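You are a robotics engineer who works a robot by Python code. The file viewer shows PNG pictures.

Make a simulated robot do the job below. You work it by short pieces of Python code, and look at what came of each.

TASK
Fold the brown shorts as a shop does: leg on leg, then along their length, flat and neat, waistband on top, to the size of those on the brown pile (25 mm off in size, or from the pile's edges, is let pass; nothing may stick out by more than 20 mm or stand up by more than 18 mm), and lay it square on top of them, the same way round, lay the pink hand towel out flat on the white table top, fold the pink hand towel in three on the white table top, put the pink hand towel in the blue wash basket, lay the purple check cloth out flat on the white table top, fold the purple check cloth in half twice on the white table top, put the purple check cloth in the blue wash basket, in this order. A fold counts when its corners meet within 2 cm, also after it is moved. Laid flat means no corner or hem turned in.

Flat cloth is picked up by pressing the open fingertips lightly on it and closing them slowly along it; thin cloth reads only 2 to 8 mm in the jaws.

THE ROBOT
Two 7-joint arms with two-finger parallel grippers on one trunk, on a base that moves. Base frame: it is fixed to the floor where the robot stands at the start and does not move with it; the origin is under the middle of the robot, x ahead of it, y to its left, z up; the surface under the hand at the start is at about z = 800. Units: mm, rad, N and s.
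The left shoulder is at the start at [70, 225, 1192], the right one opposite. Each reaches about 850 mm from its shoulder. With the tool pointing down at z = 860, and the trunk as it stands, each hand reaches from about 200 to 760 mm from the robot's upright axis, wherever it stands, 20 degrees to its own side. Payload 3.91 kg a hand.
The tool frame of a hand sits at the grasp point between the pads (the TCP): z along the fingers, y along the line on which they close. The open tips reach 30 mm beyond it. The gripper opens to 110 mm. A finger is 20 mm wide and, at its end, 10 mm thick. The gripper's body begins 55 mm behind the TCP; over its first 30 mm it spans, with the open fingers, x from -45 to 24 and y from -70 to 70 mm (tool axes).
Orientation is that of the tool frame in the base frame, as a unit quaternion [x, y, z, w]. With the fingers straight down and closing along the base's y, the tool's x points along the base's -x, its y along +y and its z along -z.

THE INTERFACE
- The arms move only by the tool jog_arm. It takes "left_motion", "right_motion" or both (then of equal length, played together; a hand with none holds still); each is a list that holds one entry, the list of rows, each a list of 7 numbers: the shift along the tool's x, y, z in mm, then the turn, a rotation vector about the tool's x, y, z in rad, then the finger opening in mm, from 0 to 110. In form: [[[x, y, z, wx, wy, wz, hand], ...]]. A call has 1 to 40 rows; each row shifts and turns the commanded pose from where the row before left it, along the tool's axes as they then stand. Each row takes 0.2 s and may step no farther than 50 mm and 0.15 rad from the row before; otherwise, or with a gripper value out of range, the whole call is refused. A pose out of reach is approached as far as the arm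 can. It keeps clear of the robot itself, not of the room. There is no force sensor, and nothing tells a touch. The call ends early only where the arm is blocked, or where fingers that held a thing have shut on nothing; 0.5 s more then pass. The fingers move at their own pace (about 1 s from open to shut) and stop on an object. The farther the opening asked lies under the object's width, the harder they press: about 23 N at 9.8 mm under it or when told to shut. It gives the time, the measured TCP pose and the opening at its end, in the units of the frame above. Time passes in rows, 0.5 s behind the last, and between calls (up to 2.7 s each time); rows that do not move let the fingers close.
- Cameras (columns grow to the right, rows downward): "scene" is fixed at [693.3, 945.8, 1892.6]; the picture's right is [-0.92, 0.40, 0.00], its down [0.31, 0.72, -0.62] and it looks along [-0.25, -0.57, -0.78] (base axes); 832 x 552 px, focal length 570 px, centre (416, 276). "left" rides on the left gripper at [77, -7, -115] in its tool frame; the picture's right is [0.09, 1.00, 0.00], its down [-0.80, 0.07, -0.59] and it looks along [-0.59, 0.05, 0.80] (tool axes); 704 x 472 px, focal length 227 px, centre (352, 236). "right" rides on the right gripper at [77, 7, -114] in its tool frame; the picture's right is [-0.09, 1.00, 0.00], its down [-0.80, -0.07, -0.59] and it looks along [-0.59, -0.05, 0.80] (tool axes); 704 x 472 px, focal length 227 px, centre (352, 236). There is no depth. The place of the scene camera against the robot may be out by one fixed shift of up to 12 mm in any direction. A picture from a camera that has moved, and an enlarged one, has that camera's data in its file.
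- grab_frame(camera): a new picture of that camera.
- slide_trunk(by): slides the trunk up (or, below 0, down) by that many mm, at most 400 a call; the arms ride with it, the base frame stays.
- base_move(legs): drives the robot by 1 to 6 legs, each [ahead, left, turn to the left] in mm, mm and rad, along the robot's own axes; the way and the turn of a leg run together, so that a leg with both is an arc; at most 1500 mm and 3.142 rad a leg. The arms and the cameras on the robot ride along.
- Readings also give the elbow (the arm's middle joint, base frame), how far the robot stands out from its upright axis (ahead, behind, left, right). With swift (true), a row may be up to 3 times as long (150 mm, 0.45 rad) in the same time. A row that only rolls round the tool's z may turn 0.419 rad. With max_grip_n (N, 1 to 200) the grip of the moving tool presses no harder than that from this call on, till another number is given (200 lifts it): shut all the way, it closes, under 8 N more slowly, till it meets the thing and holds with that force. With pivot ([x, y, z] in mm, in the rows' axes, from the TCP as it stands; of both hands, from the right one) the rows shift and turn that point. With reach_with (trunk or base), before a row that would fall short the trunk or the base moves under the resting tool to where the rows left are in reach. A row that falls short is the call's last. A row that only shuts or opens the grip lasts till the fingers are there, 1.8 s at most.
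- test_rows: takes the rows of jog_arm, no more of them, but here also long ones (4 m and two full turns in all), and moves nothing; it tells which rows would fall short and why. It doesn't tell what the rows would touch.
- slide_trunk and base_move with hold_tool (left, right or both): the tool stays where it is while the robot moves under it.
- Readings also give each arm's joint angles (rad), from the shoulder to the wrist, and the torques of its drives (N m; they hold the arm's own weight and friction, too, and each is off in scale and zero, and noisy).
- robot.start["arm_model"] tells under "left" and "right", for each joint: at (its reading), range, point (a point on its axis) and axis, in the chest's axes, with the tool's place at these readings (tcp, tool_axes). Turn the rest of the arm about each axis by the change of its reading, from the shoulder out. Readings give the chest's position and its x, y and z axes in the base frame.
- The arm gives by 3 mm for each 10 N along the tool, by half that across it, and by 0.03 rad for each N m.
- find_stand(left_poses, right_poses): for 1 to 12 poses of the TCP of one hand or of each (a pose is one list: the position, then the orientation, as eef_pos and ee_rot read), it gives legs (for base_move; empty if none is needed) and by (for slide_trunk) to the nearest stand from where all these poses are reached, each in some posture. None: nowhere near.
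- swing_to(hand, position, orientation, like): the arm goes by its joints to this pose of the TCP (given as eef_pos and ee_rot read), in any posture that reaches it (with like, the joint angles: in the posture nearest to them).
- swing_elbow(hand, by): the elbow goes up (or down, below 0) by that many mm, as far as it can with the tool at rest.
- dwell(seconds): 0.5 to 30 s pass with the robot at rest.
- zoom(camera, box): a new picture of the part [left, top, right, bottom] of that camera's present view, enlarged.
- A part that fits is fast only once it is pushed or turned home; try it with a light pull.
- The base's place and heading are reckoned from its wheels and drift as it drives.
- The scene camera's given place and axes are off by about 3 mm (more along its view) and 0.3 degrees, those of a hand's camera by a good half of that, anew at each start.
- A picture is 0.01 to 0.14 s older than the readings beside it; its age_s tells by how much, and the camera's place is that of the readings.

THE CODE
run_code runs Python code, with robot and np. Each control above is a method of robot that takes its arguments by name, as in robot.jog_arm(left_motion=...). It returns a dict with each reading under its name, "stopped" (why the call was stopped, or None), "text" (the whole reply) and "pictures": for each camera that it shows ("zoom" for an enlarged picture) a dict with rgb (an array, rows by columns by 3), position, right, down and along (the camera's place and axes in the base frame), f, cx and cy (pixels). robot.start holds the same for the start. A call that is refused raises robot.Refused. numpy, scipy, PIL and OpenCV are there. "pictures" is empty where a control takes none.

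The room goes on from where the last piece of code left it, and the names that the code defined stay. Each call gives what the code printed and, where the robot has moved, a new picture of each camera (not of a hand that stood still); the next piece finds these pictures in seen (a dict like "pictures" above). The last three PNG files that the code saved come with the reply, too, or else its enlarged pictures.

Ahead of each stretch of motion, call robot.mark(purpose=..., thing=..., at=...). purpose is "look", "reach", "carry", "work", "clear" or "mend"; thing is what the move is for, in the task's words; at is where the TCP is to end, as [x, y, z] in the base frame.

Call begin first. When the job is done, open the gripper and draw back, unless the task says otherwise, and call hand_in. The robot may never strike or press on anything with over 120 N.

Request:
begin()

```text
The code runs in /workdir/runs/start0.
clock: 0.0
left_eef_pos: [366.9, 388.8, 1136.2]
left_ee_rot: [0.0, 1.0, -0.001, -0.001]
left_gripper_width: 110.2
left_joint angles: [0.115, 2.416, 0.061, 2.028, -1.288, 0.824, 2.128]
left_joint torques: [6.33, 8.67, 5.31, -4.94, 0.03, 0.04, -0.04]
left_elbow: [64.0, 423.0, 1418.0]
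right_eef_pos: [440.6, 53.4, 1156.6]
right_ee_rot: [0.0, 1.0, -0.001, -0.001]
right_gripper_width: 110.2
right_joint angles: [2.773, -0.119, -2.353, 1.604, -0.457, 1.154, -2.784]
right_joint torques: [15.91, 10.35, 1.64, -8.11, -0.04, 0.01, -0.01]
right_elbow: [190.0, -176.0, 1463.0]
trunk travel left (down, up): [-687.0, 253.0]
robot x, y, heading: [1.5, 1.5, 0.0]
stands out: [490.0, 260.0, 500.0, 280.0]
chest position: [3.5, 2.3, 1192.0]
chest axes: [[1.0, 0.0, -0.003], [0.0, 1.0, -0.0019], [0.003, 0.0019, 1.0]]
at 0 s; pictures: scene, right, left
```

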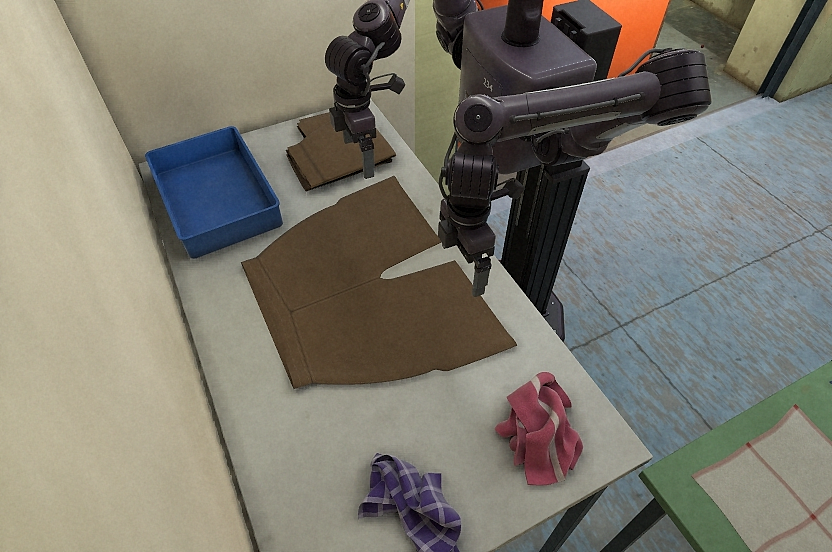

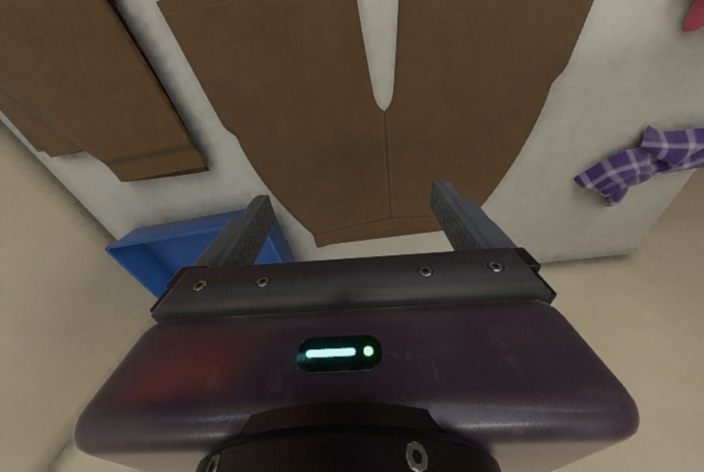

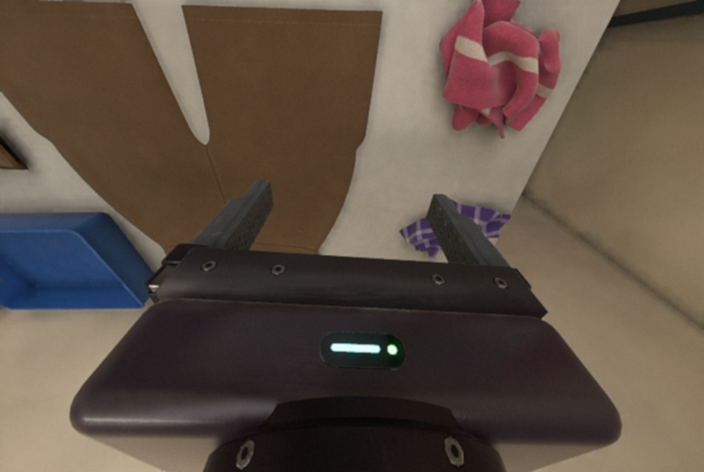

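```python
import numpy as np, cv2
from PIL import Image
print(robot.start.keys())
for k,v in robot.start.items():
    if k not in ('pictures','text'): print(k, v)
for c,p in robot.start['pictures'].items():
    print(c,{k:v for k,v in p.items() if k!='rgb'}, p['rgb'].shape)
print([m for m in dir(robot) if not m.startswith('_')])
z=robot.zoom(camera='scene',box=[270,90,420,210])
z2=robot.zoom(camera='scene',box=[220,160,540,400])
z3=robot.zoom(camera='scene',box=[330,350,610,552])
print({k:v for k,v in z['pictures']['zoom'].items() if k!='rgb'},z['pictures']['zoom']['rgb'].shape)
```

```text
dict_keys(['stopped', 'text', 'clock', 'left_eef_pos', 'left_ee_rot', 'left_gripper_width', 'left_joint angles', 'left_joint torques', 'left_elbow', 'right_eef_pos', 'right_ee_rot', 'right_gripper_width', 'right_joint angles', 'right_joint torques', 'right_elbow', 'trunk travel left (down, up)', 'robot x, y, heading', 'stands out', 'chest position', 'chest axes', 'pictures', 'arm_model'])
stopped None
clock 0.0
left_eef_pos [366.9, 388.8, 1136.2]
left_ee_rot [0.0, 1.0, -0.001, -0.001]
left_gripper_width 110.2
left_joint angles [0.115, 2.416, 0.061, 2.028, -1.288, 0.824, 2.128]
left_joint torques [6.33, 8.67, 5.31, -4.94, 0.03, 0.04, -0.04]
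left_elbow [64.0, 423.0, 1418.0]
right_eef_pos [440.6, 53.4, 1156.6]
right_ee_rot [0.0, 1.0, -0.001, -0.001]
right_gripper_width 110.2
right_joint angles [2.773, -0.119, -2.353, 1.604, -0.457, 1.154, -2.784]
right_joint torques [15.91, 10.35, 1.64, -8.11, -0.04, 0.01, -0.01]
right_elbow [190.0, -176.0, 1463.0]
trunk travel left (down, up) [-687.0, 253.0]
robot x, y, heading [1.5, 1.5, 0.0]
stands out [490.0, 260.0, 500.0, 280.0]
chest position [3.5, 2.3, 1192.0]
chest axes [[1.0, 0.0, -0.003], [0.0, 1.0, -0.0019], [0.003, 0.0019, 1.0]]
arm_model {'left': {'at': [0.11589, 2.41571, 0.06039, 2.02807, -1.28805, 0.82449, 2.12791], 'range': [[-1.15192, 2.96706], [-0.40143, 2.56563], [-2.56563, 2.56563], [0.03491, 2.51327], [-1.46608, 1.46608], [-2.00713, 2.00713], [-3.00197, 3.00197]], 'point': [[66.5, 152.7, 0.7], [66.5, 222.7, 0.8], [58.5, 282.3, 67.8], [59.6, 420.5, 227.1], [330.1, 337.1, 188.7], [359.4, 384.0, 138.0], [359.7, 384.1, 83.0]], 'axis': [[0.0, -1.0, -0.0019], [0.9929, -0.0002, 0.1186], [0.0887, -0.6624, -0.7439], [0.1384, 0.7478, -0.6493], [-0.3559, -0.5743, -0.7372], [-0.8489, 0.5286, -0.002], [-0.004, -0.0028, 1.0]], 'slides': [False, False, False, False, False, False, False], 'tcp': [360.2, 384.5, -52.0], 'tool_axes': [[-1.0, -0.0002, -0.004], [-0.0002, 1.0, 0.0028], [0.004, 0.0028, -1.0]]}, 'right': {'at': [2.7728, -0.11833, -2.35218, 1.60396, -0.45675, 1.15314, -2.78397], 'range': [[-1.15192, 2.96706], [-0.40143, 2.56563], [-2.56563, 2.56563], [0.03491, 2.51327], [-1.46608, 1.46608], [-2.00713, 2.00713], [-3.00197, 3.00197]], 'point': [[66.5, -157.3, 0.1], [66.5, -227.3, 0.0], [98.5, -216.8, 83.4], [185.6, -178.3, 271.6], [368.5, 24.4, 187.5], [432.9, 48.5, 157.4], [433.1, 48.6, 102.4]], 'axis': [[0.0, -1.0, -0.0019], [0.9338, 0.0007, -0.3577], [0.3552, 0.1162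, 0.9275], [-0.6927, 0.699, 0.1777], [0.3759, 0.1396, 0.9161], [-0.3502, 0.9367, 0.0009], [0.0044, 0.0026, -1.0]], 'slides': [False, False, False, False, False, False, False], 'tcp': [433.7, 49.0, -32.6], 'tool_axes': [[-1.0, -0.0002, -0.0044], [-0.0002, 1.0, 0.0026], [0.0044, 0.0026, -1.0]]}}
scene {'position': array([ 693.3,  945.8, 1892.6]), 'right': array([-0.9177,  0.3974,  0.    ]), 'down': array([ 0.3102,  0.7164, -0.6249]), 'along': array([-0.2483, -0.5735, -0.7807]), 'f': 570.0, 'cx': 416.0, 'cy': 276.0, 'age_s': 0.112} (552, 832, 3)
right {'position': array([ 364.7,   60.1, 1271.2]), 'right': array([ 8.87e-02,  9.96e-01, -6.00e-04]), 'down': array([ 0.8017, -0.071 ,  0.5935]), 'along': array([ 0.5911, -0.0531, -0.8048]), 'f': 226.6, 'cx': 352.0, 'cy': 236.0, 'age_s': 0.105} (472, 704, 3)
left {'position': array([ 288.9,  382.4, 1251.7]), 'right': array([-8.740e-02,  9.962e-01, -2.000e-04]), 'down': array([0.8021, 0.0706, 0.5931]), 'along': array([ 0.5909,  0.0517, -0.8052]), 'f': 226.6, 'cx': 352.0, 'cy': 236.0, 'age_s': 0.11} (472, 704, 3)
['Refused', 'start']
{'position': array([ 693.3,  945.8, 1892.6]), 'right': array([-0.9177,  0.3974,  0.    ]), 'down': array([ 0.3102,  0.7164, -0.6249]), 'along': array([-0.2483, -0.5735, -0.7807]), 'f': 2621.9, 'cx': 742.6, 'cy': 855.6, 'age_s': 0.112} (552, 832, 3)
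at 0 s; pictures: 002_zoom.png, 003_zoom.png, 004_zoom.png
```

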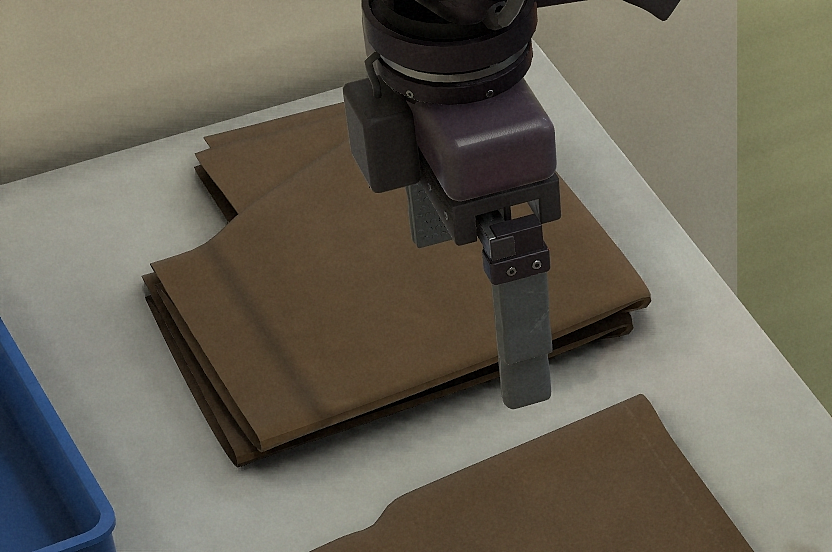

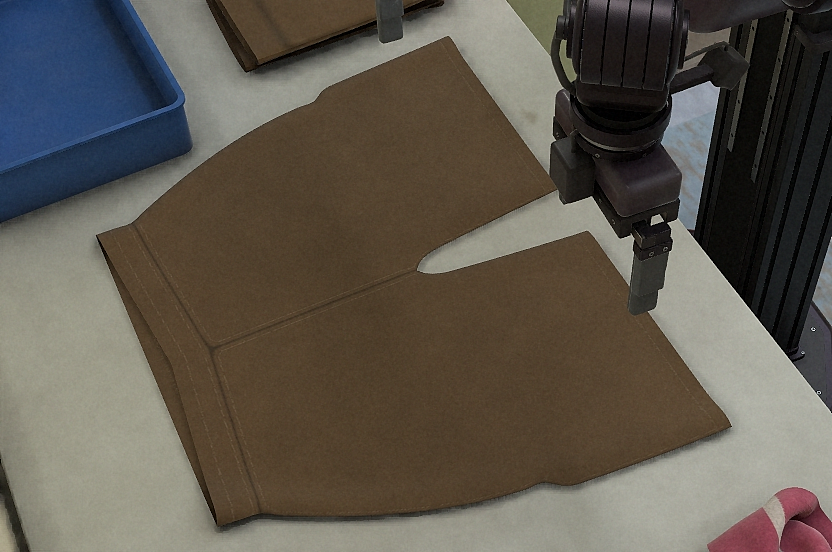

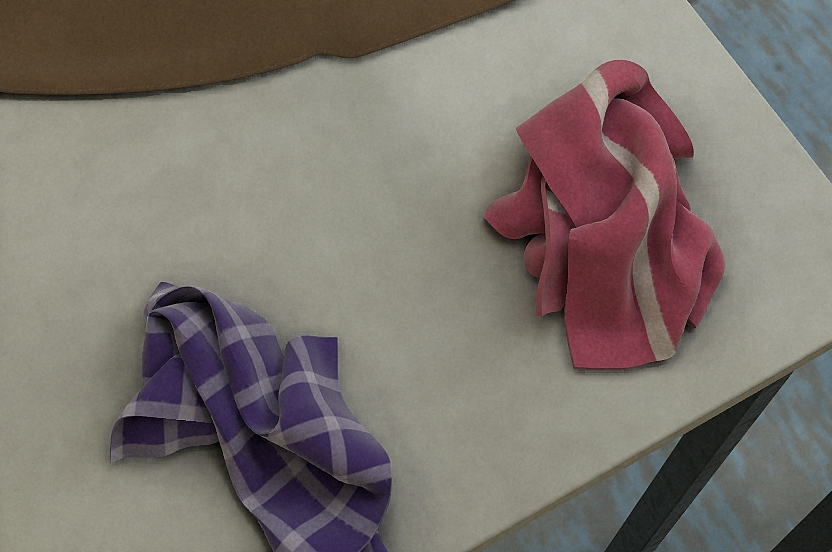

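```python
from scipy.spatial.transform import Rotation as Rot
def ray(p,u,v):
    d=np.array(p['along'])+np.array(p['right'])*(u-p['cx'])/p['f']+np.array(p['down'])*(v-p['cy'])/p['f']
    return np.array(p['position']),d/np.linalg.norm(d)
def bp(p,u,v,z=800):
    o,d=ray(p,u,v); return o+d*(z-o[2])/d[2]
def proj(p,P):
    P=np.asarray(P,float)-np.array(p['position'])
    zz=P@np.array(p['along'])
    return np.stack([p['cx']+p['f']*(P@np.array(p['right']))/zz, p['cy']+p['f']*(P@np.array(p['down']))/zz],-1)
def tri(obs):
    A=np.zeros((3,3));b=np.zeros(3)
    for p,u,v in obs:
        o,d=ray(p,u,v);M=np.eye(3)-np.outer(d,d);A+=M;b+=M@o
    X=np.linalg.solve(A,b)
    return X,[np.linalg.norm(np.cross(X-ray(p,u,v)[0],ray(p,u,v)[1])).round(1) for p,u,v in obs]
def ortho(p,xr,yr,z=800,s=1.0,name=None,grid=50,gain=1.0):
    # picture: up = +x, left = +y
    xs=np.arange(xr[1],xr[0],-1/s); ys=np.arange(yr[1],yr[0],-1/s)
    X,Y=np.meshgrid(xs,ys,indexing='ij')
    P=np.stack([X,Y,np.full_like(X,z)],-1)
    uv=proj(p,P).astype(np.float32)
    im=cv2.remap(np.ascontiguousarray(p['rgb']),uv[...,0]-0.0,uv[...,1]-0.0,cv2.INTER_CUBIC)
    im=np.clip(im*gain,0,255).astype(np.uint8)
    if grid:
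        ov=im.copy()
        for x in range(int(np.ceil(xr[0]/grid)*grid),int(xr[1])+1,grid):
            r=int(round((xr[1]-x)*s)); cv2.line(ov,(0,r),(im.shape[1],r),(255,255,0),1)
        for y in range(int(np.ceil(yr[0]/grid)*grid),int(yr[1])+1,grid):
            c=int(round((yr[1]-y)*s)); cv2.line(ov,(c,0),(c,im.shape[0]),(255,255,0),1)
        im=cv2.addWeighted(ov,0.25,im,0.75,0)
        st=grid if grid*s>=45 else 2*grid
        for x in range(int(np.ceil(xr[0]/st)*st),int(xr[1])+1,st):
            r=int(round((xr[1]-x)*s)); cv2.putText(im,str(x),(2,r+4),0,0.4,(255,255,255),1)
        for y in range(int(np.ceil(yr[0]/st)*st),int(yr[1])+1,st):
            c=int(round((yr[1]-y)*s)); cv2.putText(im,str(y),(c-14,12),0,0.4,(255,255,255),1)
    if name: Image.fromarray(im).save(name)
    return im
S0=robot.start['pictures']
ortho(S0['scene'],(100,1050),(-800,950),s=0.75,name='o1.png',gain=1.3)
ortho(S0['right'],(100,1050),(-800,950),s=0.75,name='o2.png',gain=1.3)
ortho(S0['left'],(100,1050),(-800,950),s=0.75,name='o3.png',gain=1.3)
```

```text
at 0 s; pictures: o1.png, o2.png, o3.png
```

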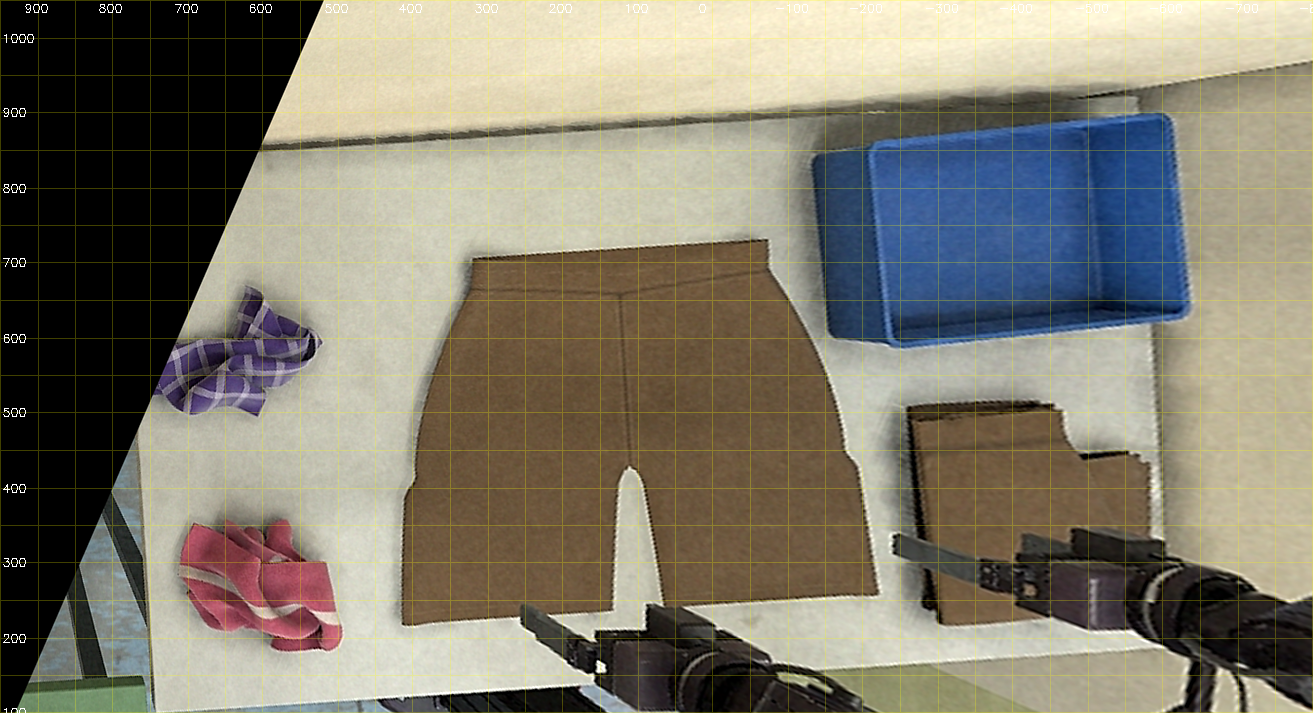

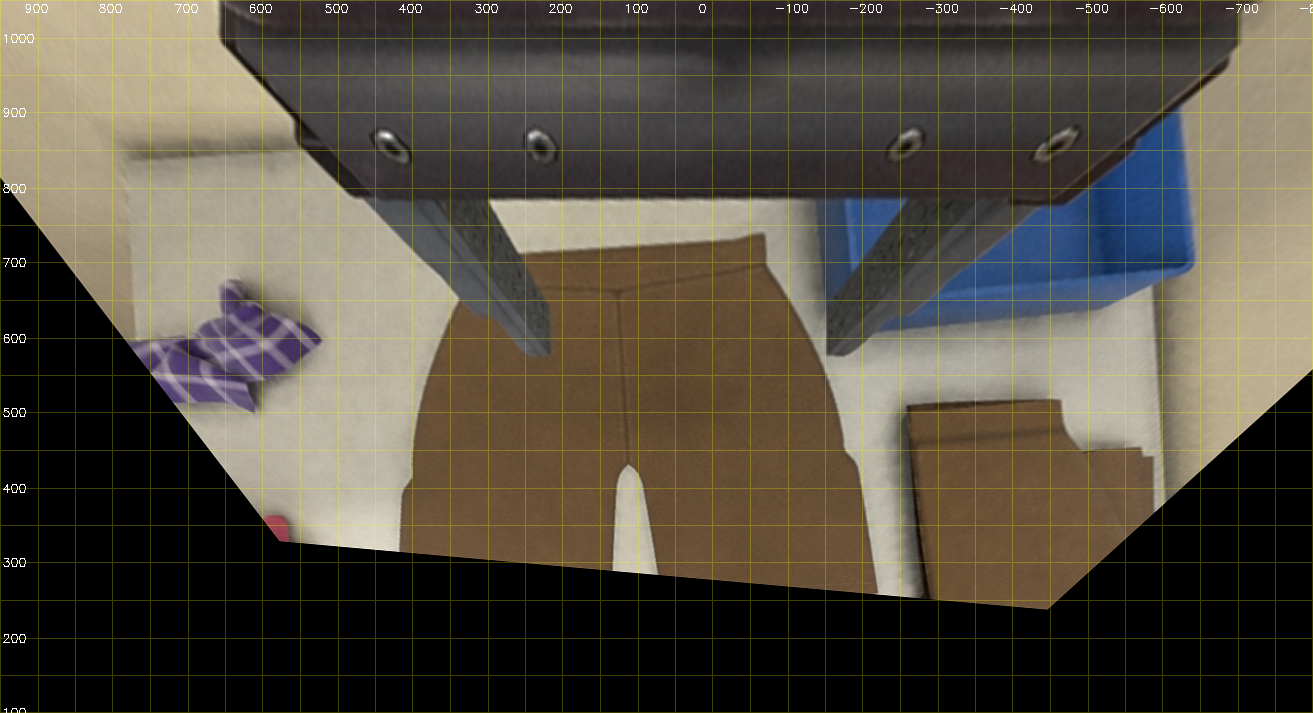

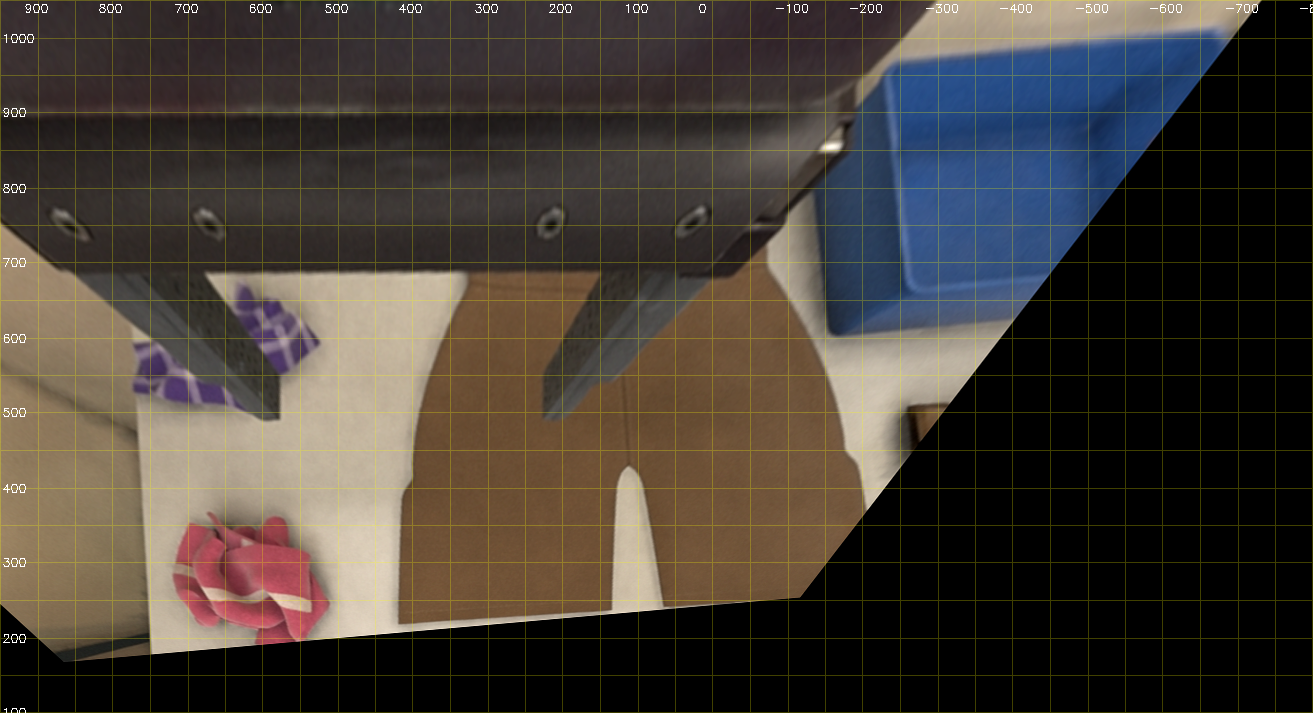

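```python
def Z(cam,box):
    return robot.zoom(camera=cam,box=box)['pictures']['zoom']
zr=Z('right',[0,0,280,190])
zs=Z('scene',[280,105,410,195])
zr2=Z('right',[80,100,230,200])
```

```text
at 0 s; pictures: 005_zoom.png, 006_zoom.png, 007_zoom.png
```

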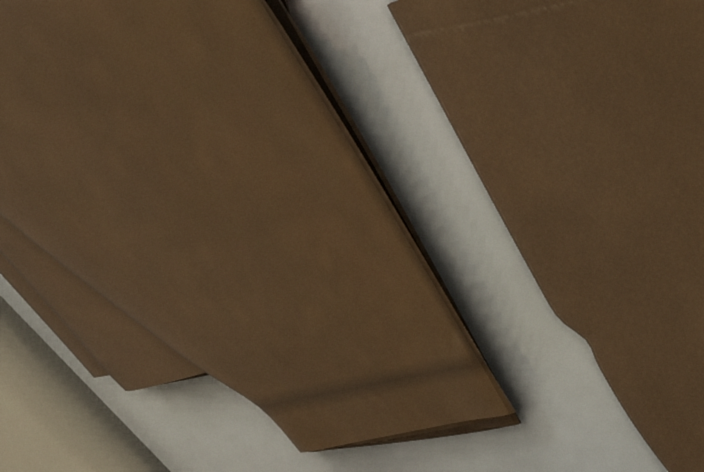

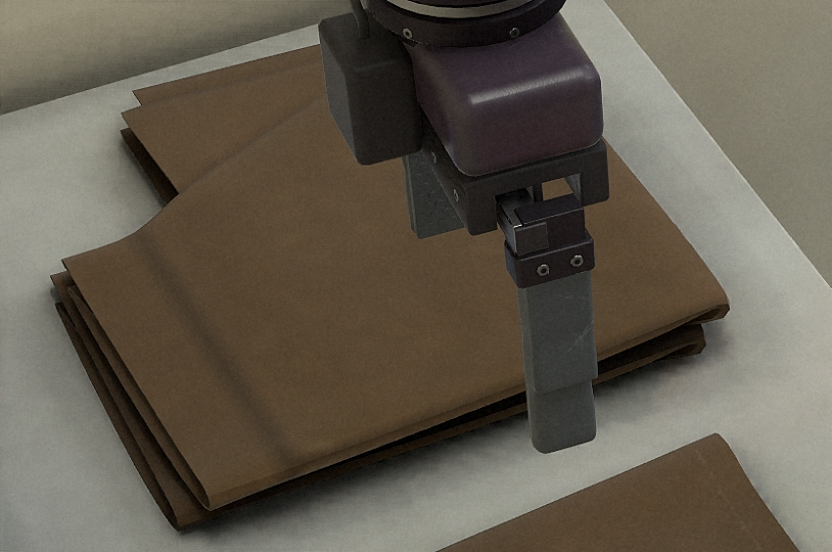

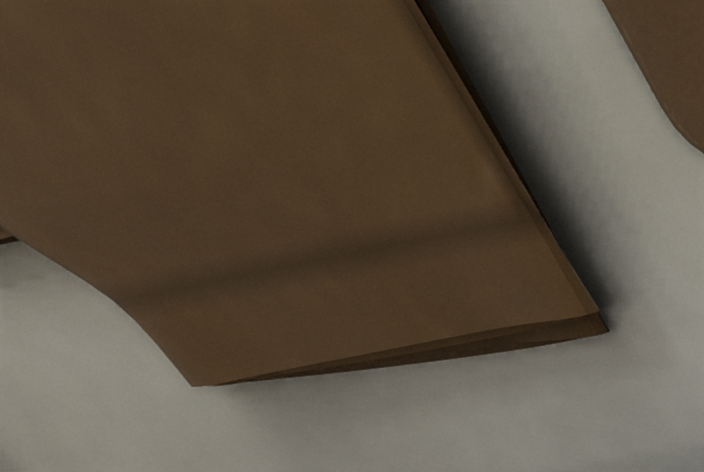

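```python
def stitch(cam,box,nx,ny):
    # list of zoom tiles
    out=[]
    l,t,r,b=box
    for i in range(nx):
        for j in range(ny):
            out.append(Z(cam,[int(l+(r-l)*i/nx),int(t+(b-t)*j/ny),int(l+(r-l)*(i+1)/nx),int(t+(b-t)*(j+1)/ny)]))
    return out
zsh=z2['pictures']['zoom']
zl=Z('left',[0,0,400,270])
zrr=Z('right',[150,0,600,260])
for n,(u,v) in dict(waistR=(97,235),waistL=(219,527),hemRo=(448,37),hemRi=(555,190),hemLi=(587,231),hemLo=(731,427),crotch=(417,268),wc=(213,348)).items():
    print(n,bp(zsh,u,v,802).round(1))
print('pile waist outer top',tri([(zs,62,260),(zr2,192,386)]))
print('pile waist inner top',tri([(zs,210,509),(zr2,598,314)]))
print('pile hem outer',tri([(zs,122,111),(zr,127,390)]))
print('pile hem outer2',tri([(zs,133,91),(zr,95,377)]))
Image.fromarray(zl['rgb']).save('a.png');Image.fromarray(zrr['rgb']).save('b.png')
```

```text
waistR [729.5 -69.5 802. ]
waistL [704.3 323.6 802. ]
hemRo [ 259.3 -215.2  802. ]
hemRi [245.1  68.7 802. ]
hemLi [238.4 137.  802. ]
hemLo [218.7 417.  802. ]
crotch [427.  111.5 802. ]
wc [654.7 126.2 802. ]
pile waist outer top (array([ 508.72923203, -429.63353094,  828.34711839]), [np.float64(1.9), np.float64(1.9)])
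pile waist inner top (array([ 494.49663534, -240.82383563,  822.75877709]), [np.float64(2.3), np.float64(2.3)])
pile hem outer (array([ 449.68486442, -531.93975414,  826.52260637]), [np.float64(1.2), np.float64(1.2)])
pile hem outer2 (array([ 438.9701909 , -552.46747304,  822.37054477]), [np.float64(1.8), np.float64(1.8)])
at 0 s; pictures: a.png, b.png
```

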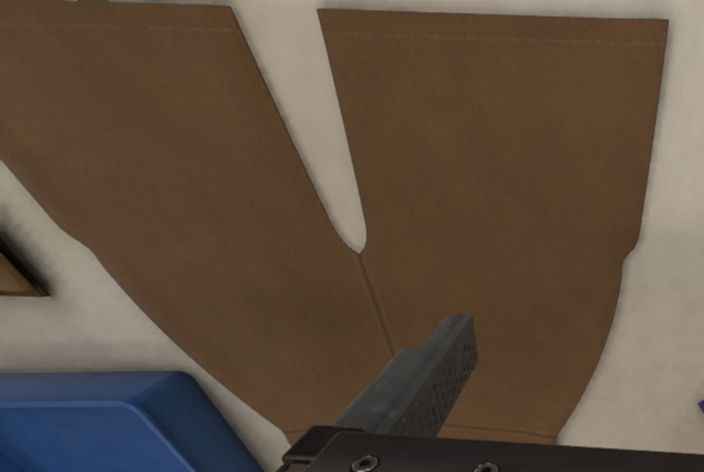

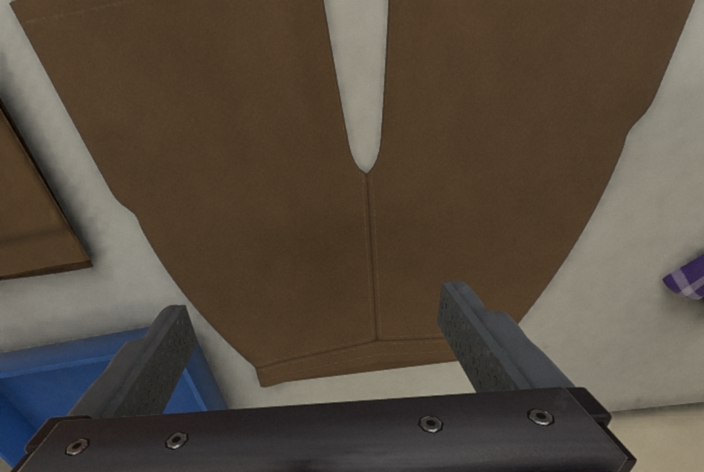

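```python
print('crotch',tri([(zsh,417,268),(zl,360,253),(zrr,367,174)]),tri([(zl,360,253),(zrr,367,174)]))
print('hemLo',tri([(zsh,731,427),(zl,668,19)]),bp(zl,668,19,802))
print('hemLi',tri([(zsh,587,231),(zl,318,9)]),bp(zl,318,9,802))
print('hemRi',tri([(zsh,555,190),(zl,231,6)]),bp(zl,231,6,802))
print('hemRo',tri([(zsh,448,37),(zrr,11,3)]),bp(zrr,11,3,802))
print('waistR',tri([(zsh,97,235),(zrr,261,387)]),bp(zrr,261,387,802))
print('wc',tri([(zsh,213,348),(zrr,377,340)]),bp(zrr,377,340,802))
for n,(u,v,z) in dict(foldtop=(728,308,820),foldlow=(705,345,806),foldedge=(608,140,822),foldedge2=(700,255,822),wi=(210,509,825),wo=(62,260,827),wlow=(180,528,802)).items():
    print(n,bp(zs,u,v,z).round(1))
zs2=Z('scene',[270,90,420,210])
ortho(zs2,(150,560),(-620,-180),z=825,s=2,name='o1.png',gain=1.5)
ortho(zr,(150,560),(-620,-180),z=825,s=2,name='o2.png',gain=1.5)
ortho(zsh,(180,780),(-260,460),z=802,s=1.5,name='o3.png',gain=1.5)
```

```text
crotch (array([429.28236965, 114.3770589 , 803.5974636 ]), [np.float64(2.1), np.float64(2.3), np.float64(2.7)]) (array([431.17757413, 113.79174607, 798.10995174]), [np.float64(1.4), np.float64(1.4)])
hemLo (array([219.6749018 , 418.70947737, 805.19870583]), [np.float64(0.5), np.float64(0.5)]) [218.73713865 419.18763323 802.        ]
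hemLi (array([237.63875319, 136.20856116, 800.44376631]), [np.float64(0.4), np.float64(0.4)]) [237.65138557 137.40387502 802.        ]
hemRi (array([241.0346647 ,  61.20708692, 792.20695966]), [np.float64(0.3), np.float64(0.3)]) [241.98564739  68.41804039 802.        ]
hemRo (array([ 259.50171652, -217.64792081,  800.03671072]), [np.float64(1.1), np.float64(1.1)]) [ 260.96215861 -216.87120239  802.        ]
waistR (array([730.29755108, -64.10629921, 810.12218931]), [np.float64(1.9), np.float64(1.9)]) [738.64792995 -67.77549485 802.        ]
wc (array([656.30804745, 128.53771862, 807.30161617]), [np.float64(2.0), np.float64(2.0)]) [661.63680573 128.31743961 802.        ]
foldtop [ 227.4 -277.5  820. ]
foldlow [ 241.5 -272.7  806. ]
foldedge [ 234.4 -417.7  822. ]
foldedge2 [ 225.8 -316.8  822. ]
wi [ 493.9 -235.4  825. ]
wo [ 508.3 -428.3  827. ]
wlow [ 505.8 -254.2  802. ]
at 0 s; pictures: o1.png, o2.png, o3.png
```

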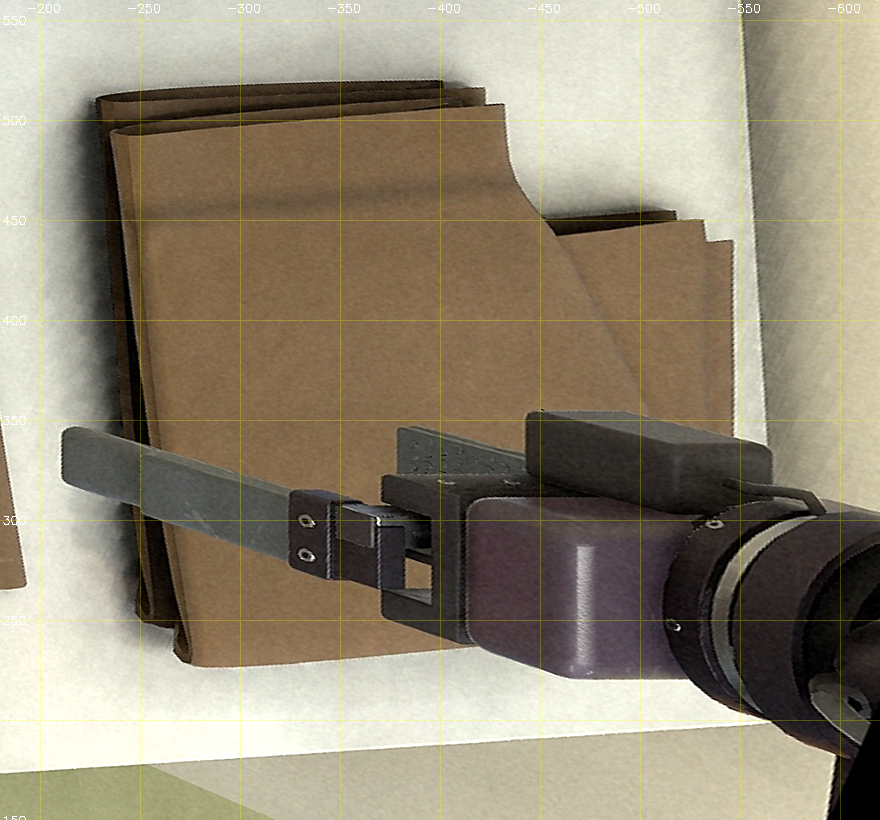

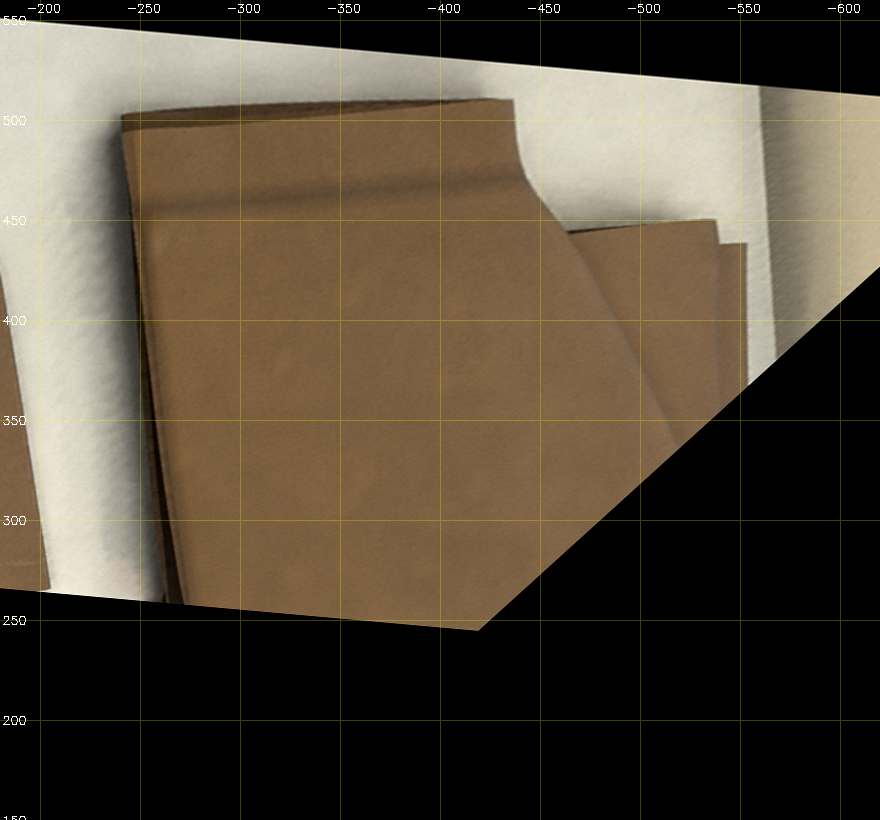

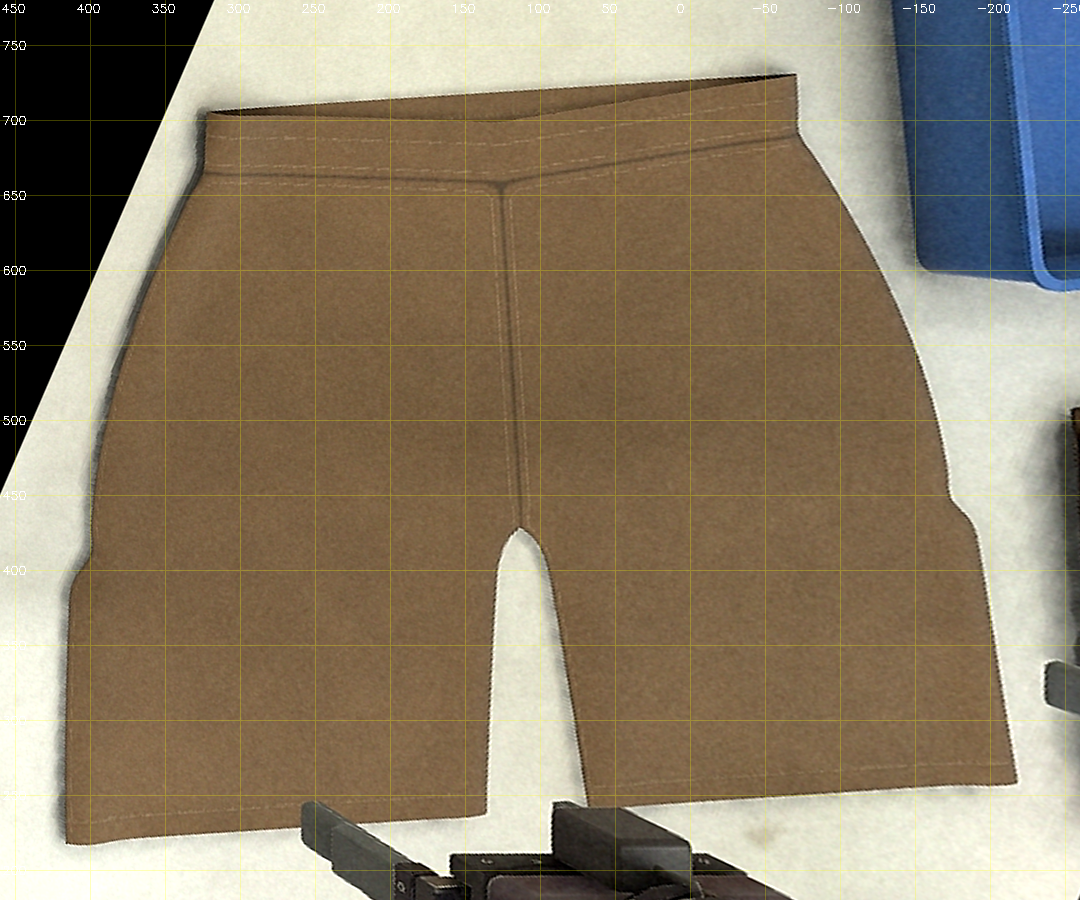

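```python
a=Z('scene',[0,0,420,280]); b=Z('scene',[380,0,832,380]); c=Z('right',[0,80,300,472])
for n,p in zip('abc',(a,b,c)):
    Image.fromarray(np.clip(p['rgb']*1.4,0,255).astype(np.uint8)).save(n+'.png')
```

```text
at 0 s; pictures: a.png, b.png, c.png
```

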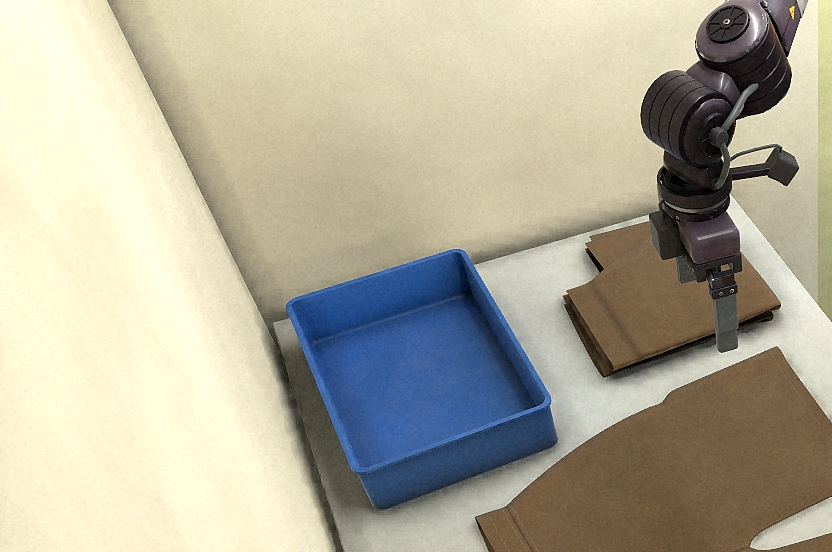

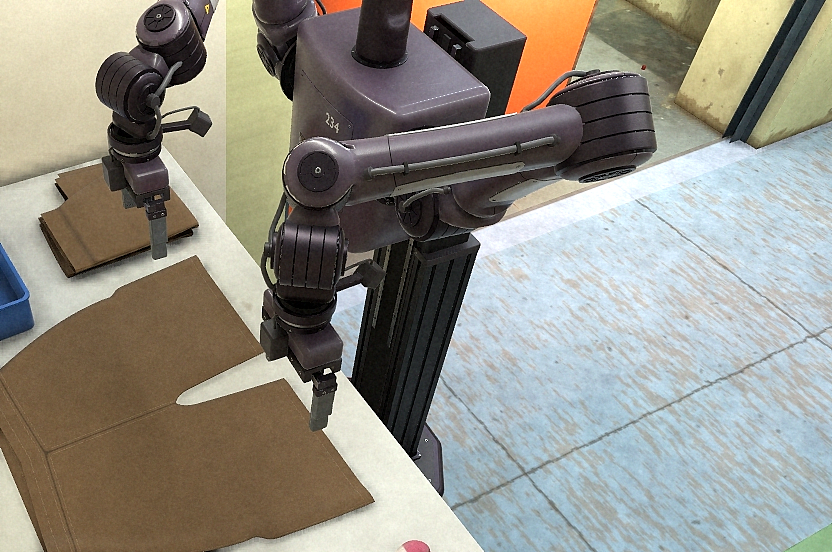

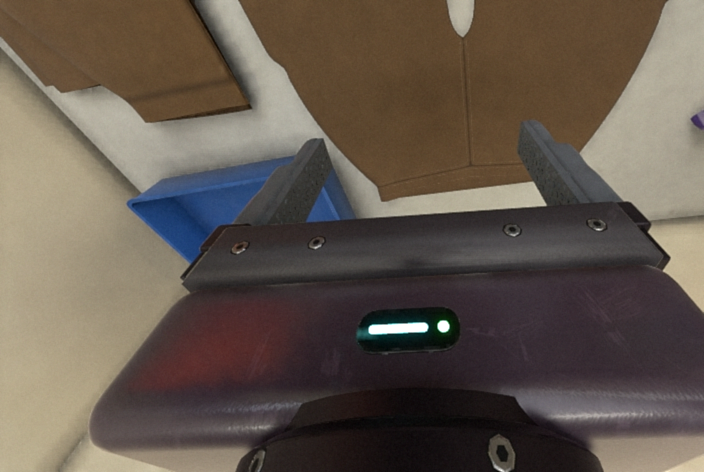

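```python
def hdir(p,u,v):
    o,d=ray(p,u,v); return o[:2],d[:2]/np.linalg.norm(d[:2])
def isect(a,b):
    t=np.linalg.solve(np.array([a[1],-b[1]]).T,b[0]-a[0]); return a[0]+a[1]*t[0]
for uv in [(110,0),(190,165),(265,315)]:
    print(isect(hdir(a,*uv),hdir(c,84,438)),isect(hdir(a,*uv),hdir(c,52,470)))
print('table corners',bp(a,273,322),bp(a,733,200),bp(S0['scene'],652,457),bp(S0['scene'],497,551),bp(S0['scene'],259,551))
print('wall end dir',hdir(a,818,150))
print('basket rim',tri([(a,460,249),(c,127,203)]))
for uv in [(286,301),(460,249),(551,402),(357,473)]: print(bp(a,*uv,z=900).round())
print(bp(a,556,443),bp(a,378,508))
print('floor edge',bp(S0['scene'],600,160,0),bp(S0['scene'],760,97,0))
print('green table',bp(S0['scene'],640,472,750),bp(S0['scene'],831,362,750),bp(S0['scene'],697,551,750))
print('base',bp(b,440,440,250),bp(b,443,490,250))
AM=robot.start['arm_model']
def fk(h,q,chest=np.array([3.5,2.3,1192.]),C=np.eye(3)):
    m=AM[h];R=np.eye(3);t=np.zeros(3);pts=[];axs=[]
    for i in range(7):
        p=np.array(m['point'][i]);ax=np.array(m['axis'][i]);ax=ax/np.linalg.norm(ax)
        pts.append(R@p+t);axs.append(R@ax)
        Ri=Rot.from_rotvec(ax*(q[i]-m['at'][i])).as_matrix()
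        t=R@(p-Ri@p)+t;R=R@Ri
    P=R@np.array(m['tcp'])+t;T=R@np.array(m['tool_axes']).T
    return C@P+chest,C@T,np.array(pts)@C.T+chest,np.array(axs)@C.T
for h in ('left','right'):
    P,T,pts,axs=fk(h,AM[h]['at']);print(P,np.linalg.norm(np.diff(pts,axis=0),axis=1).round())
    print(fk(h,[0,0,0,0.035,0,0,0])[2].round(),fk(h,[0,0,0,0.035,0,0,0])[:2])
```

```text
[ 927.91945431 -569.22704543] [ 930.50430251 -585.91839329]
[ 929.48549754 -570.97690217] [ 932.09491427 -587.73450612]
[ 927.84023785 -569.13853098] [ 930.42384587 -585.82653031]
table corners [ 921.38818005 -564.74931272  800.        ] [ 188.74004241 -581.24385525  800.        ] [102.15111374 743.29584708 800.        ] [462.04388001 772.75498384 800.        ] [848.91096406 605.22640239 800.        ]
wall end dir (array([693.3, 945.8]), array([-0.39541645, -0.91850195]))
basket rim (array([ 634.85306636, -510.39103127,  884.01558   ]), [np.float64(1.2), np.float64(1.2)])
[ 879. -465.  900.]
[ 636. -485.  900.]
[ 597. -128.  900.]
[ 841. -102.  900.]
[ 602.02171715 -157.17195016  800.        ] [ 840.94914547 -135.6540863   800.        ]
floor edge [-1.06649356e+03 -7.65751669e+02 -2.27373675e-13] [-2219.63986905  -863.19236932     0.        ]
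green table [116.85177094 749.56164527 750.        ] [-442.33292683  715.86986127  750.        ] [111.48537153 912.05879443 750.        ]
base [-257.44046373   58.26217921  250.        ] [-185.28478743  184.35189172  250.        ]
[ 363.7  386.8 1140. ] [ 70.  90. 211. 286.  75.  55.]
[[  70.  155. 1193.]
 [  70.  225. 1193.]
 [  70.  225. 1103.]
 [  91.  226.  893.]
 [  82.  226.  607.]
 [  85.  226.  532.]
 [  87.  226.  477.]] (array([ 91.69831699, 226.73435447, 342.54384598]), array([[-9.99286844e-01, -2.59894570e-05,  3.79723139e-02],
       [ 3.74113495e-05,  1.00000201e+00,  1.96294700e-03],
       [-3.79716060e-02,  1.96416099e-03, -9.99288792e-01]]))
[ 437.2   51.3 1159.4] [ 70.  90. 211. 286.  75.  55.]
[[  70. -155. 1192.]
 [  70. -225. 1192.]
 [  70. -225. 1102.]
 [  91. -224.  892.]
 [  82. -224.  607.]
 [  85. -224.  532.]
 [  87. -224.  477.]] (array([  91.82291792, -223.3911793 ,  341.67858539]), array([[-9.99283626e-01, -6.60876634e-05,  3.81009036e-02],
       [-6.80904256e-06,  1.00000168e+00,  1.85518171e-03],
       [-3.81003341e-02,  1.85487260e-03, -9.99285244e-01]]))
at 0 s; pictures: none, as the robot has not moved
```

```python
from scipy.spatial.transform import Slerp
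D=np.deg2rad
R0=np.array([[-1,0,0],[0,1,0],[0,0,-1.]]).T
def Rz(a): return Rot.from_euler('z',a,degrees=True).as_matrix()
def Rax(ax,a): ax=np.array(ax,float); return Rot.from_rotvec(ax/np.linalg.norm(ax)*D(a)).as_matrix()
def quat(R): return Rot.from_matrix(R).as_quat()
def pose7(P,R): return [float(x) for x in list(P)+list(quat(R))]
def tcp(tip,R): return np.array(tip,float)-30*R[:,2]
TH=3.7; A_=np.array([np.cos(D(TH)),np.sin(D(TH)),0]); B_=np.array([-A_[1],A_[0],0]); C_=np.array([429,113,0.])
def sp(a,b,z): return C_+a*A_+b*B_+np.array([0,0,z])
def Rlean(lean,yaw=TH-90):  # lean>0: body toward -y
    return Rax(A_,lean)@Rz(yaw)@R0
print(Rlean(40).round(2))
def arc(a,r,phi,k,l0,l1,z0=803):
    R=Rlean(l0+(l1-l0)*phi/180)
    return tcp(sp(a,r*np.cos(D(phi)),z0+k*r*np.sin(D(phi))),R),R
for l0,l1 in [(0,0),(0,30),(0,45),(-15,45)]:
    L=[pose7(*arc(258,183,p,0.8,l0,l1)) for p in (0,45,90,135,180)]
    Rr=[pose7(*arc(-156,304,p,0.8,l0,l1)) for p in (0,45,90,135,180)]
    r=robot.find_stand(left_poses=L,right_poses=Rr)
    print(l0,l1,r['text'])
```

```text
[[-0.05  1.   -0.04]
 [ 0.76  0.06  0.64]
 [ 0.64  0.   -0.77]]
0 0 legs: None
by: None
0 30 legs: None
by: None
0 45 legs: None
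by: None
-15 45 legs: None
by: None
at 0 s; pictures: scene
```

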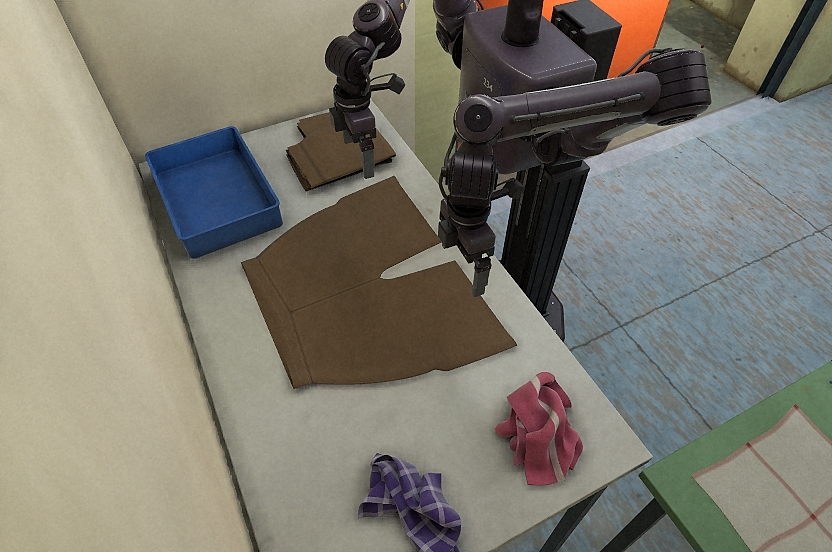

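```python
def chest_of(base,dz=0):
    x,y,h=base; C=Rz(h)
    return np.array([x,y,1192+dz])+C@np.array([2,0.8,0]),C
_M={h:dict(p=np.array(AM[h]['point']),ax=np.array(AM[h]['axis'])/np.linalg.norm(AM[h]['axis'],axis=1)[:,None],at=np.array(AM[h]['at']),rng=np.array(AM[h]['range']),tcp=np.array(AM[h]['tcp']),T=np.array(AM[h]['tool_axes']).T) for h in AM}
def rodr(ax,a):
    K=np.array([[0,-ax[2],ax[1]],[ax[2],0,-ax[0]],[-ax[1],ax[0],0]]);return np.eye(3)+np.sin(a)*K+(1-np.cos(a))*K@K
def fkc(h,q):
    m=_M[h];R=np.eye(3);t=np.zeros(3);pts=np.zeros((7,3));axs=np.zeros((7,3))
    for i in range(7):
        p=m['p'][i];pts[i]=R@p+t;axs[i]=R@m['ax'][i]
        Ri=rodr(m['ax'][i],q[i]-m['at'][i]);t=R@(p-Ri@p)+t;R=R@Ri
    return R@m['tcp']+t,R@m['T'],pts,axs
def ik(h,P,R,q0,base=(0,0,0),dz=0,it=40,mar=0.04):
    c,C=chest_of(base,dz);P=C.T@(P-c);R=C.T@R;q=np.array(q0,float);rng=_M[h]['rng']
    for k in range(it):
        p,T,pts,axs=fkc(h,q)
        e=np.r_[(P-p)/300,cv2.Rodrigues(R@T.T)[0].ravel()]
        if np.linalg.norm(e)<1e-3:break
        J=np.r_[np.cross(axs,p-pts).T/300,axs.T]
        w=np.ones(7)
        for _ in range(3):
            Jw=J*w;dq=w*(Jw.T@np.linalg.solve(Jw@Jw.T+1e-3*np.eye(6),e))
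            bad=((q+dq<rng[:,0]+mar)&(q<=rng[:,0]+mar+1e-6))|((q+dq>rng[:,1]-mar)&(q>=rng[:,1]-mar-1e-6))
            if not (bad&(w>0)).any():break
            w[bad]=0
        dq*=min(1,0.4/max(1e-9,abs(dq).max()));q=np.clip(q+dq,rng[:,0]+mar,rng[:,1]-mar)
    p,T,pts,axs=fkc(h,q)
    return q,np.linalg.norm(P-p)+300*np.linalg.norm(cv2.Rodrigues(R@T.T)[0]),pts@C.T+c
def rel(P,R,base):
    C=Rz(base[2]);return C.T@(P-np.array([base[0],base[1],0])),C.T@R
np.set_printoptions(suppress=True,precision=2,linewidth=170)
for base,dz in [((0,100,-20),0),((40,100,-20),-50),((60,100,-25),-50),((40,150,-25),-50),((30,100,-35),-50)]:
  for l0,l1 in [(0,40)]:
    print(base,dz,l0,l1)
    for h,a,r in (('left',250,183),('right',-156,304)):
        q=_M[h]['at'];out=[]
        for phi in (0,30,60,90,120,150,180):
            P,R=arc(a,r,phi,0.75,l0,l1);q,e,pts=ik(h,P,R,q,base,dz);out.append(round(e))
            if phi in(0,180): print('   ',h,phi,q,'elb',pts[3].round(),'rel',rel(P,R,base)[0].round())
        print('  ',h,out)
```

```text
(0, 100, -20) 0 0 40
    left 0 [-1.11  2.53  0.21  1.33 -0.52  0.57  1.2 ] elb [ 415.  368. 1286.] rel [554. 427. 833.]
    left 180 [-1.11  2.53  1.02  1.47 -1.43  0.26  1.09] elb [ 414.  357. 1297.] rel [709.  74. 826.]
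   left [20, 9, 58, 154, 269, 392, 473]
    right 0 [ 0.21 -0.36 -1.55  1.38 -0.51 -1.51 -2.96] elb [ 86. -39. 925.] rel [134. 375. 833.]
    right 180 [-0.11 -0.36 -0.05  1.87 -1.43 -1.57 -2.96] elb [ 13. -31. 911.] rel [ 386. -200.  826.]
   right [192, 196, 207, 269, 363, 441, 459]
(40, 100, -20) -50 0 40
    left 0 [-0.92  2.5   0.17  1.51 -0.61  0.56  1.19] elb [ 434.  382. 1274.] rel [516. 413. 833.]
    left 180 [-1.11  2.53  1.06  1.52 -1.43  0.28  1.16] elb [ 454.  356. 1248.] rel [671.  61. 826.]
   left [0, 0, 31, 133, 243, 362, 437]
    right 0 [ 2.19 -0.36 -1.62  1.86 -1.14  0.69 -1.32] elb [ 279.  -96. 1301.] rel [ 96. 361. 833.]
    right 180 [ 2.05  1.15 -2.52  2.   -0.77  0.63 -2.72] elb [  52. -432. 1189.] rel [ 348. -213.  826.]
   right [340, 152, 0, 0, 0, 0, 0]
(60, 100, -25) -50 0 40
    left 0 [-0.77  2.34  0.07  1.66 -0.68  0.46  1.15] elb [ 451.  401. 1280.] rel [460. 448. 833.]
    left 180 [-1.11  2.53  0.99  1.5  -1.43  0.31  1.22] elb [ 495.  320. 1247.] rel [645. 110. 826.]
   left [0, 0, 0, 90, 194, 295, 387]
    right 0 [ 2.87 -0.36 -1.64  1.97 -0.3   0.84 -0.81] elb [ 146.  -53. 1405.] rel [ 46. 359. 833.]
    right 180 [ 2.04  1.04 -2.52  2.   -0.71  0.65 -2.7 ] elb [  57. -427. 1200.] rel [ 347. -191.  826.]
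   right [290, 156, 0, 0, 0, 0, 0]
(40, 150, -25) -50 0 40
    left 0 [-0.88  2.46  0.16  1.58 -0.64  0.51  1.27] elb [ 450.  411. 1278.] rel [500. 411. 833.]
    left 180 [-1.11  2.53  1.04  1.47 -1.43  0.31  1.19] elb [ 475.  369. 1248.] rel [685.  73. 826.]
   left [0, 0, 27, 134, 246, 366, 442]
    right 0 [ 1.   -0.36 -1.6   1.65 -1.43 -0.5  -1.74] elb [268. -68. 994.] rel [ 85. 323. 833.]
    right 180 [ 1.68  1.11 -2.05  1.78 -1.08  0.66 -2.96] elb [  30. -384. 1150.] rel [ 387. -228.  826.]
   right [212, 148, 0, 0, 0, 0, 0]
(30, 100, -35) -50 0 40
    left 0 [-0.54  2.12 -0.15  1.62 -0.79  0.43  1.02] elb [ 441.  399. 1266.] rel [400. 539. 833.]
    left 180 [-1.11  2.53  0.85  1.52 -1.43  0.25  1.4 ] elb [ 497.  242. 1244.] rel [641. 238. 826.]
   left [0, 0, 0, 37, 132, 221, 298]
    right 0 [ 2.93 -0.36 -1.35  2.03 -0.41  0.48 -0.72] elb [  71.  -54. 1411.] rel [  8. 379. 833.]
    right 180 [ 1.98  0.6  -2.52  1.79 -0.42  0.8  -2.52] elb [  62. -393. 1228.] rel [ 400. -110.  826.]
   right [327, 185, 22, 0, 0, 0, 0]
at 0 s; pictures: none, as the robot has not moved
```

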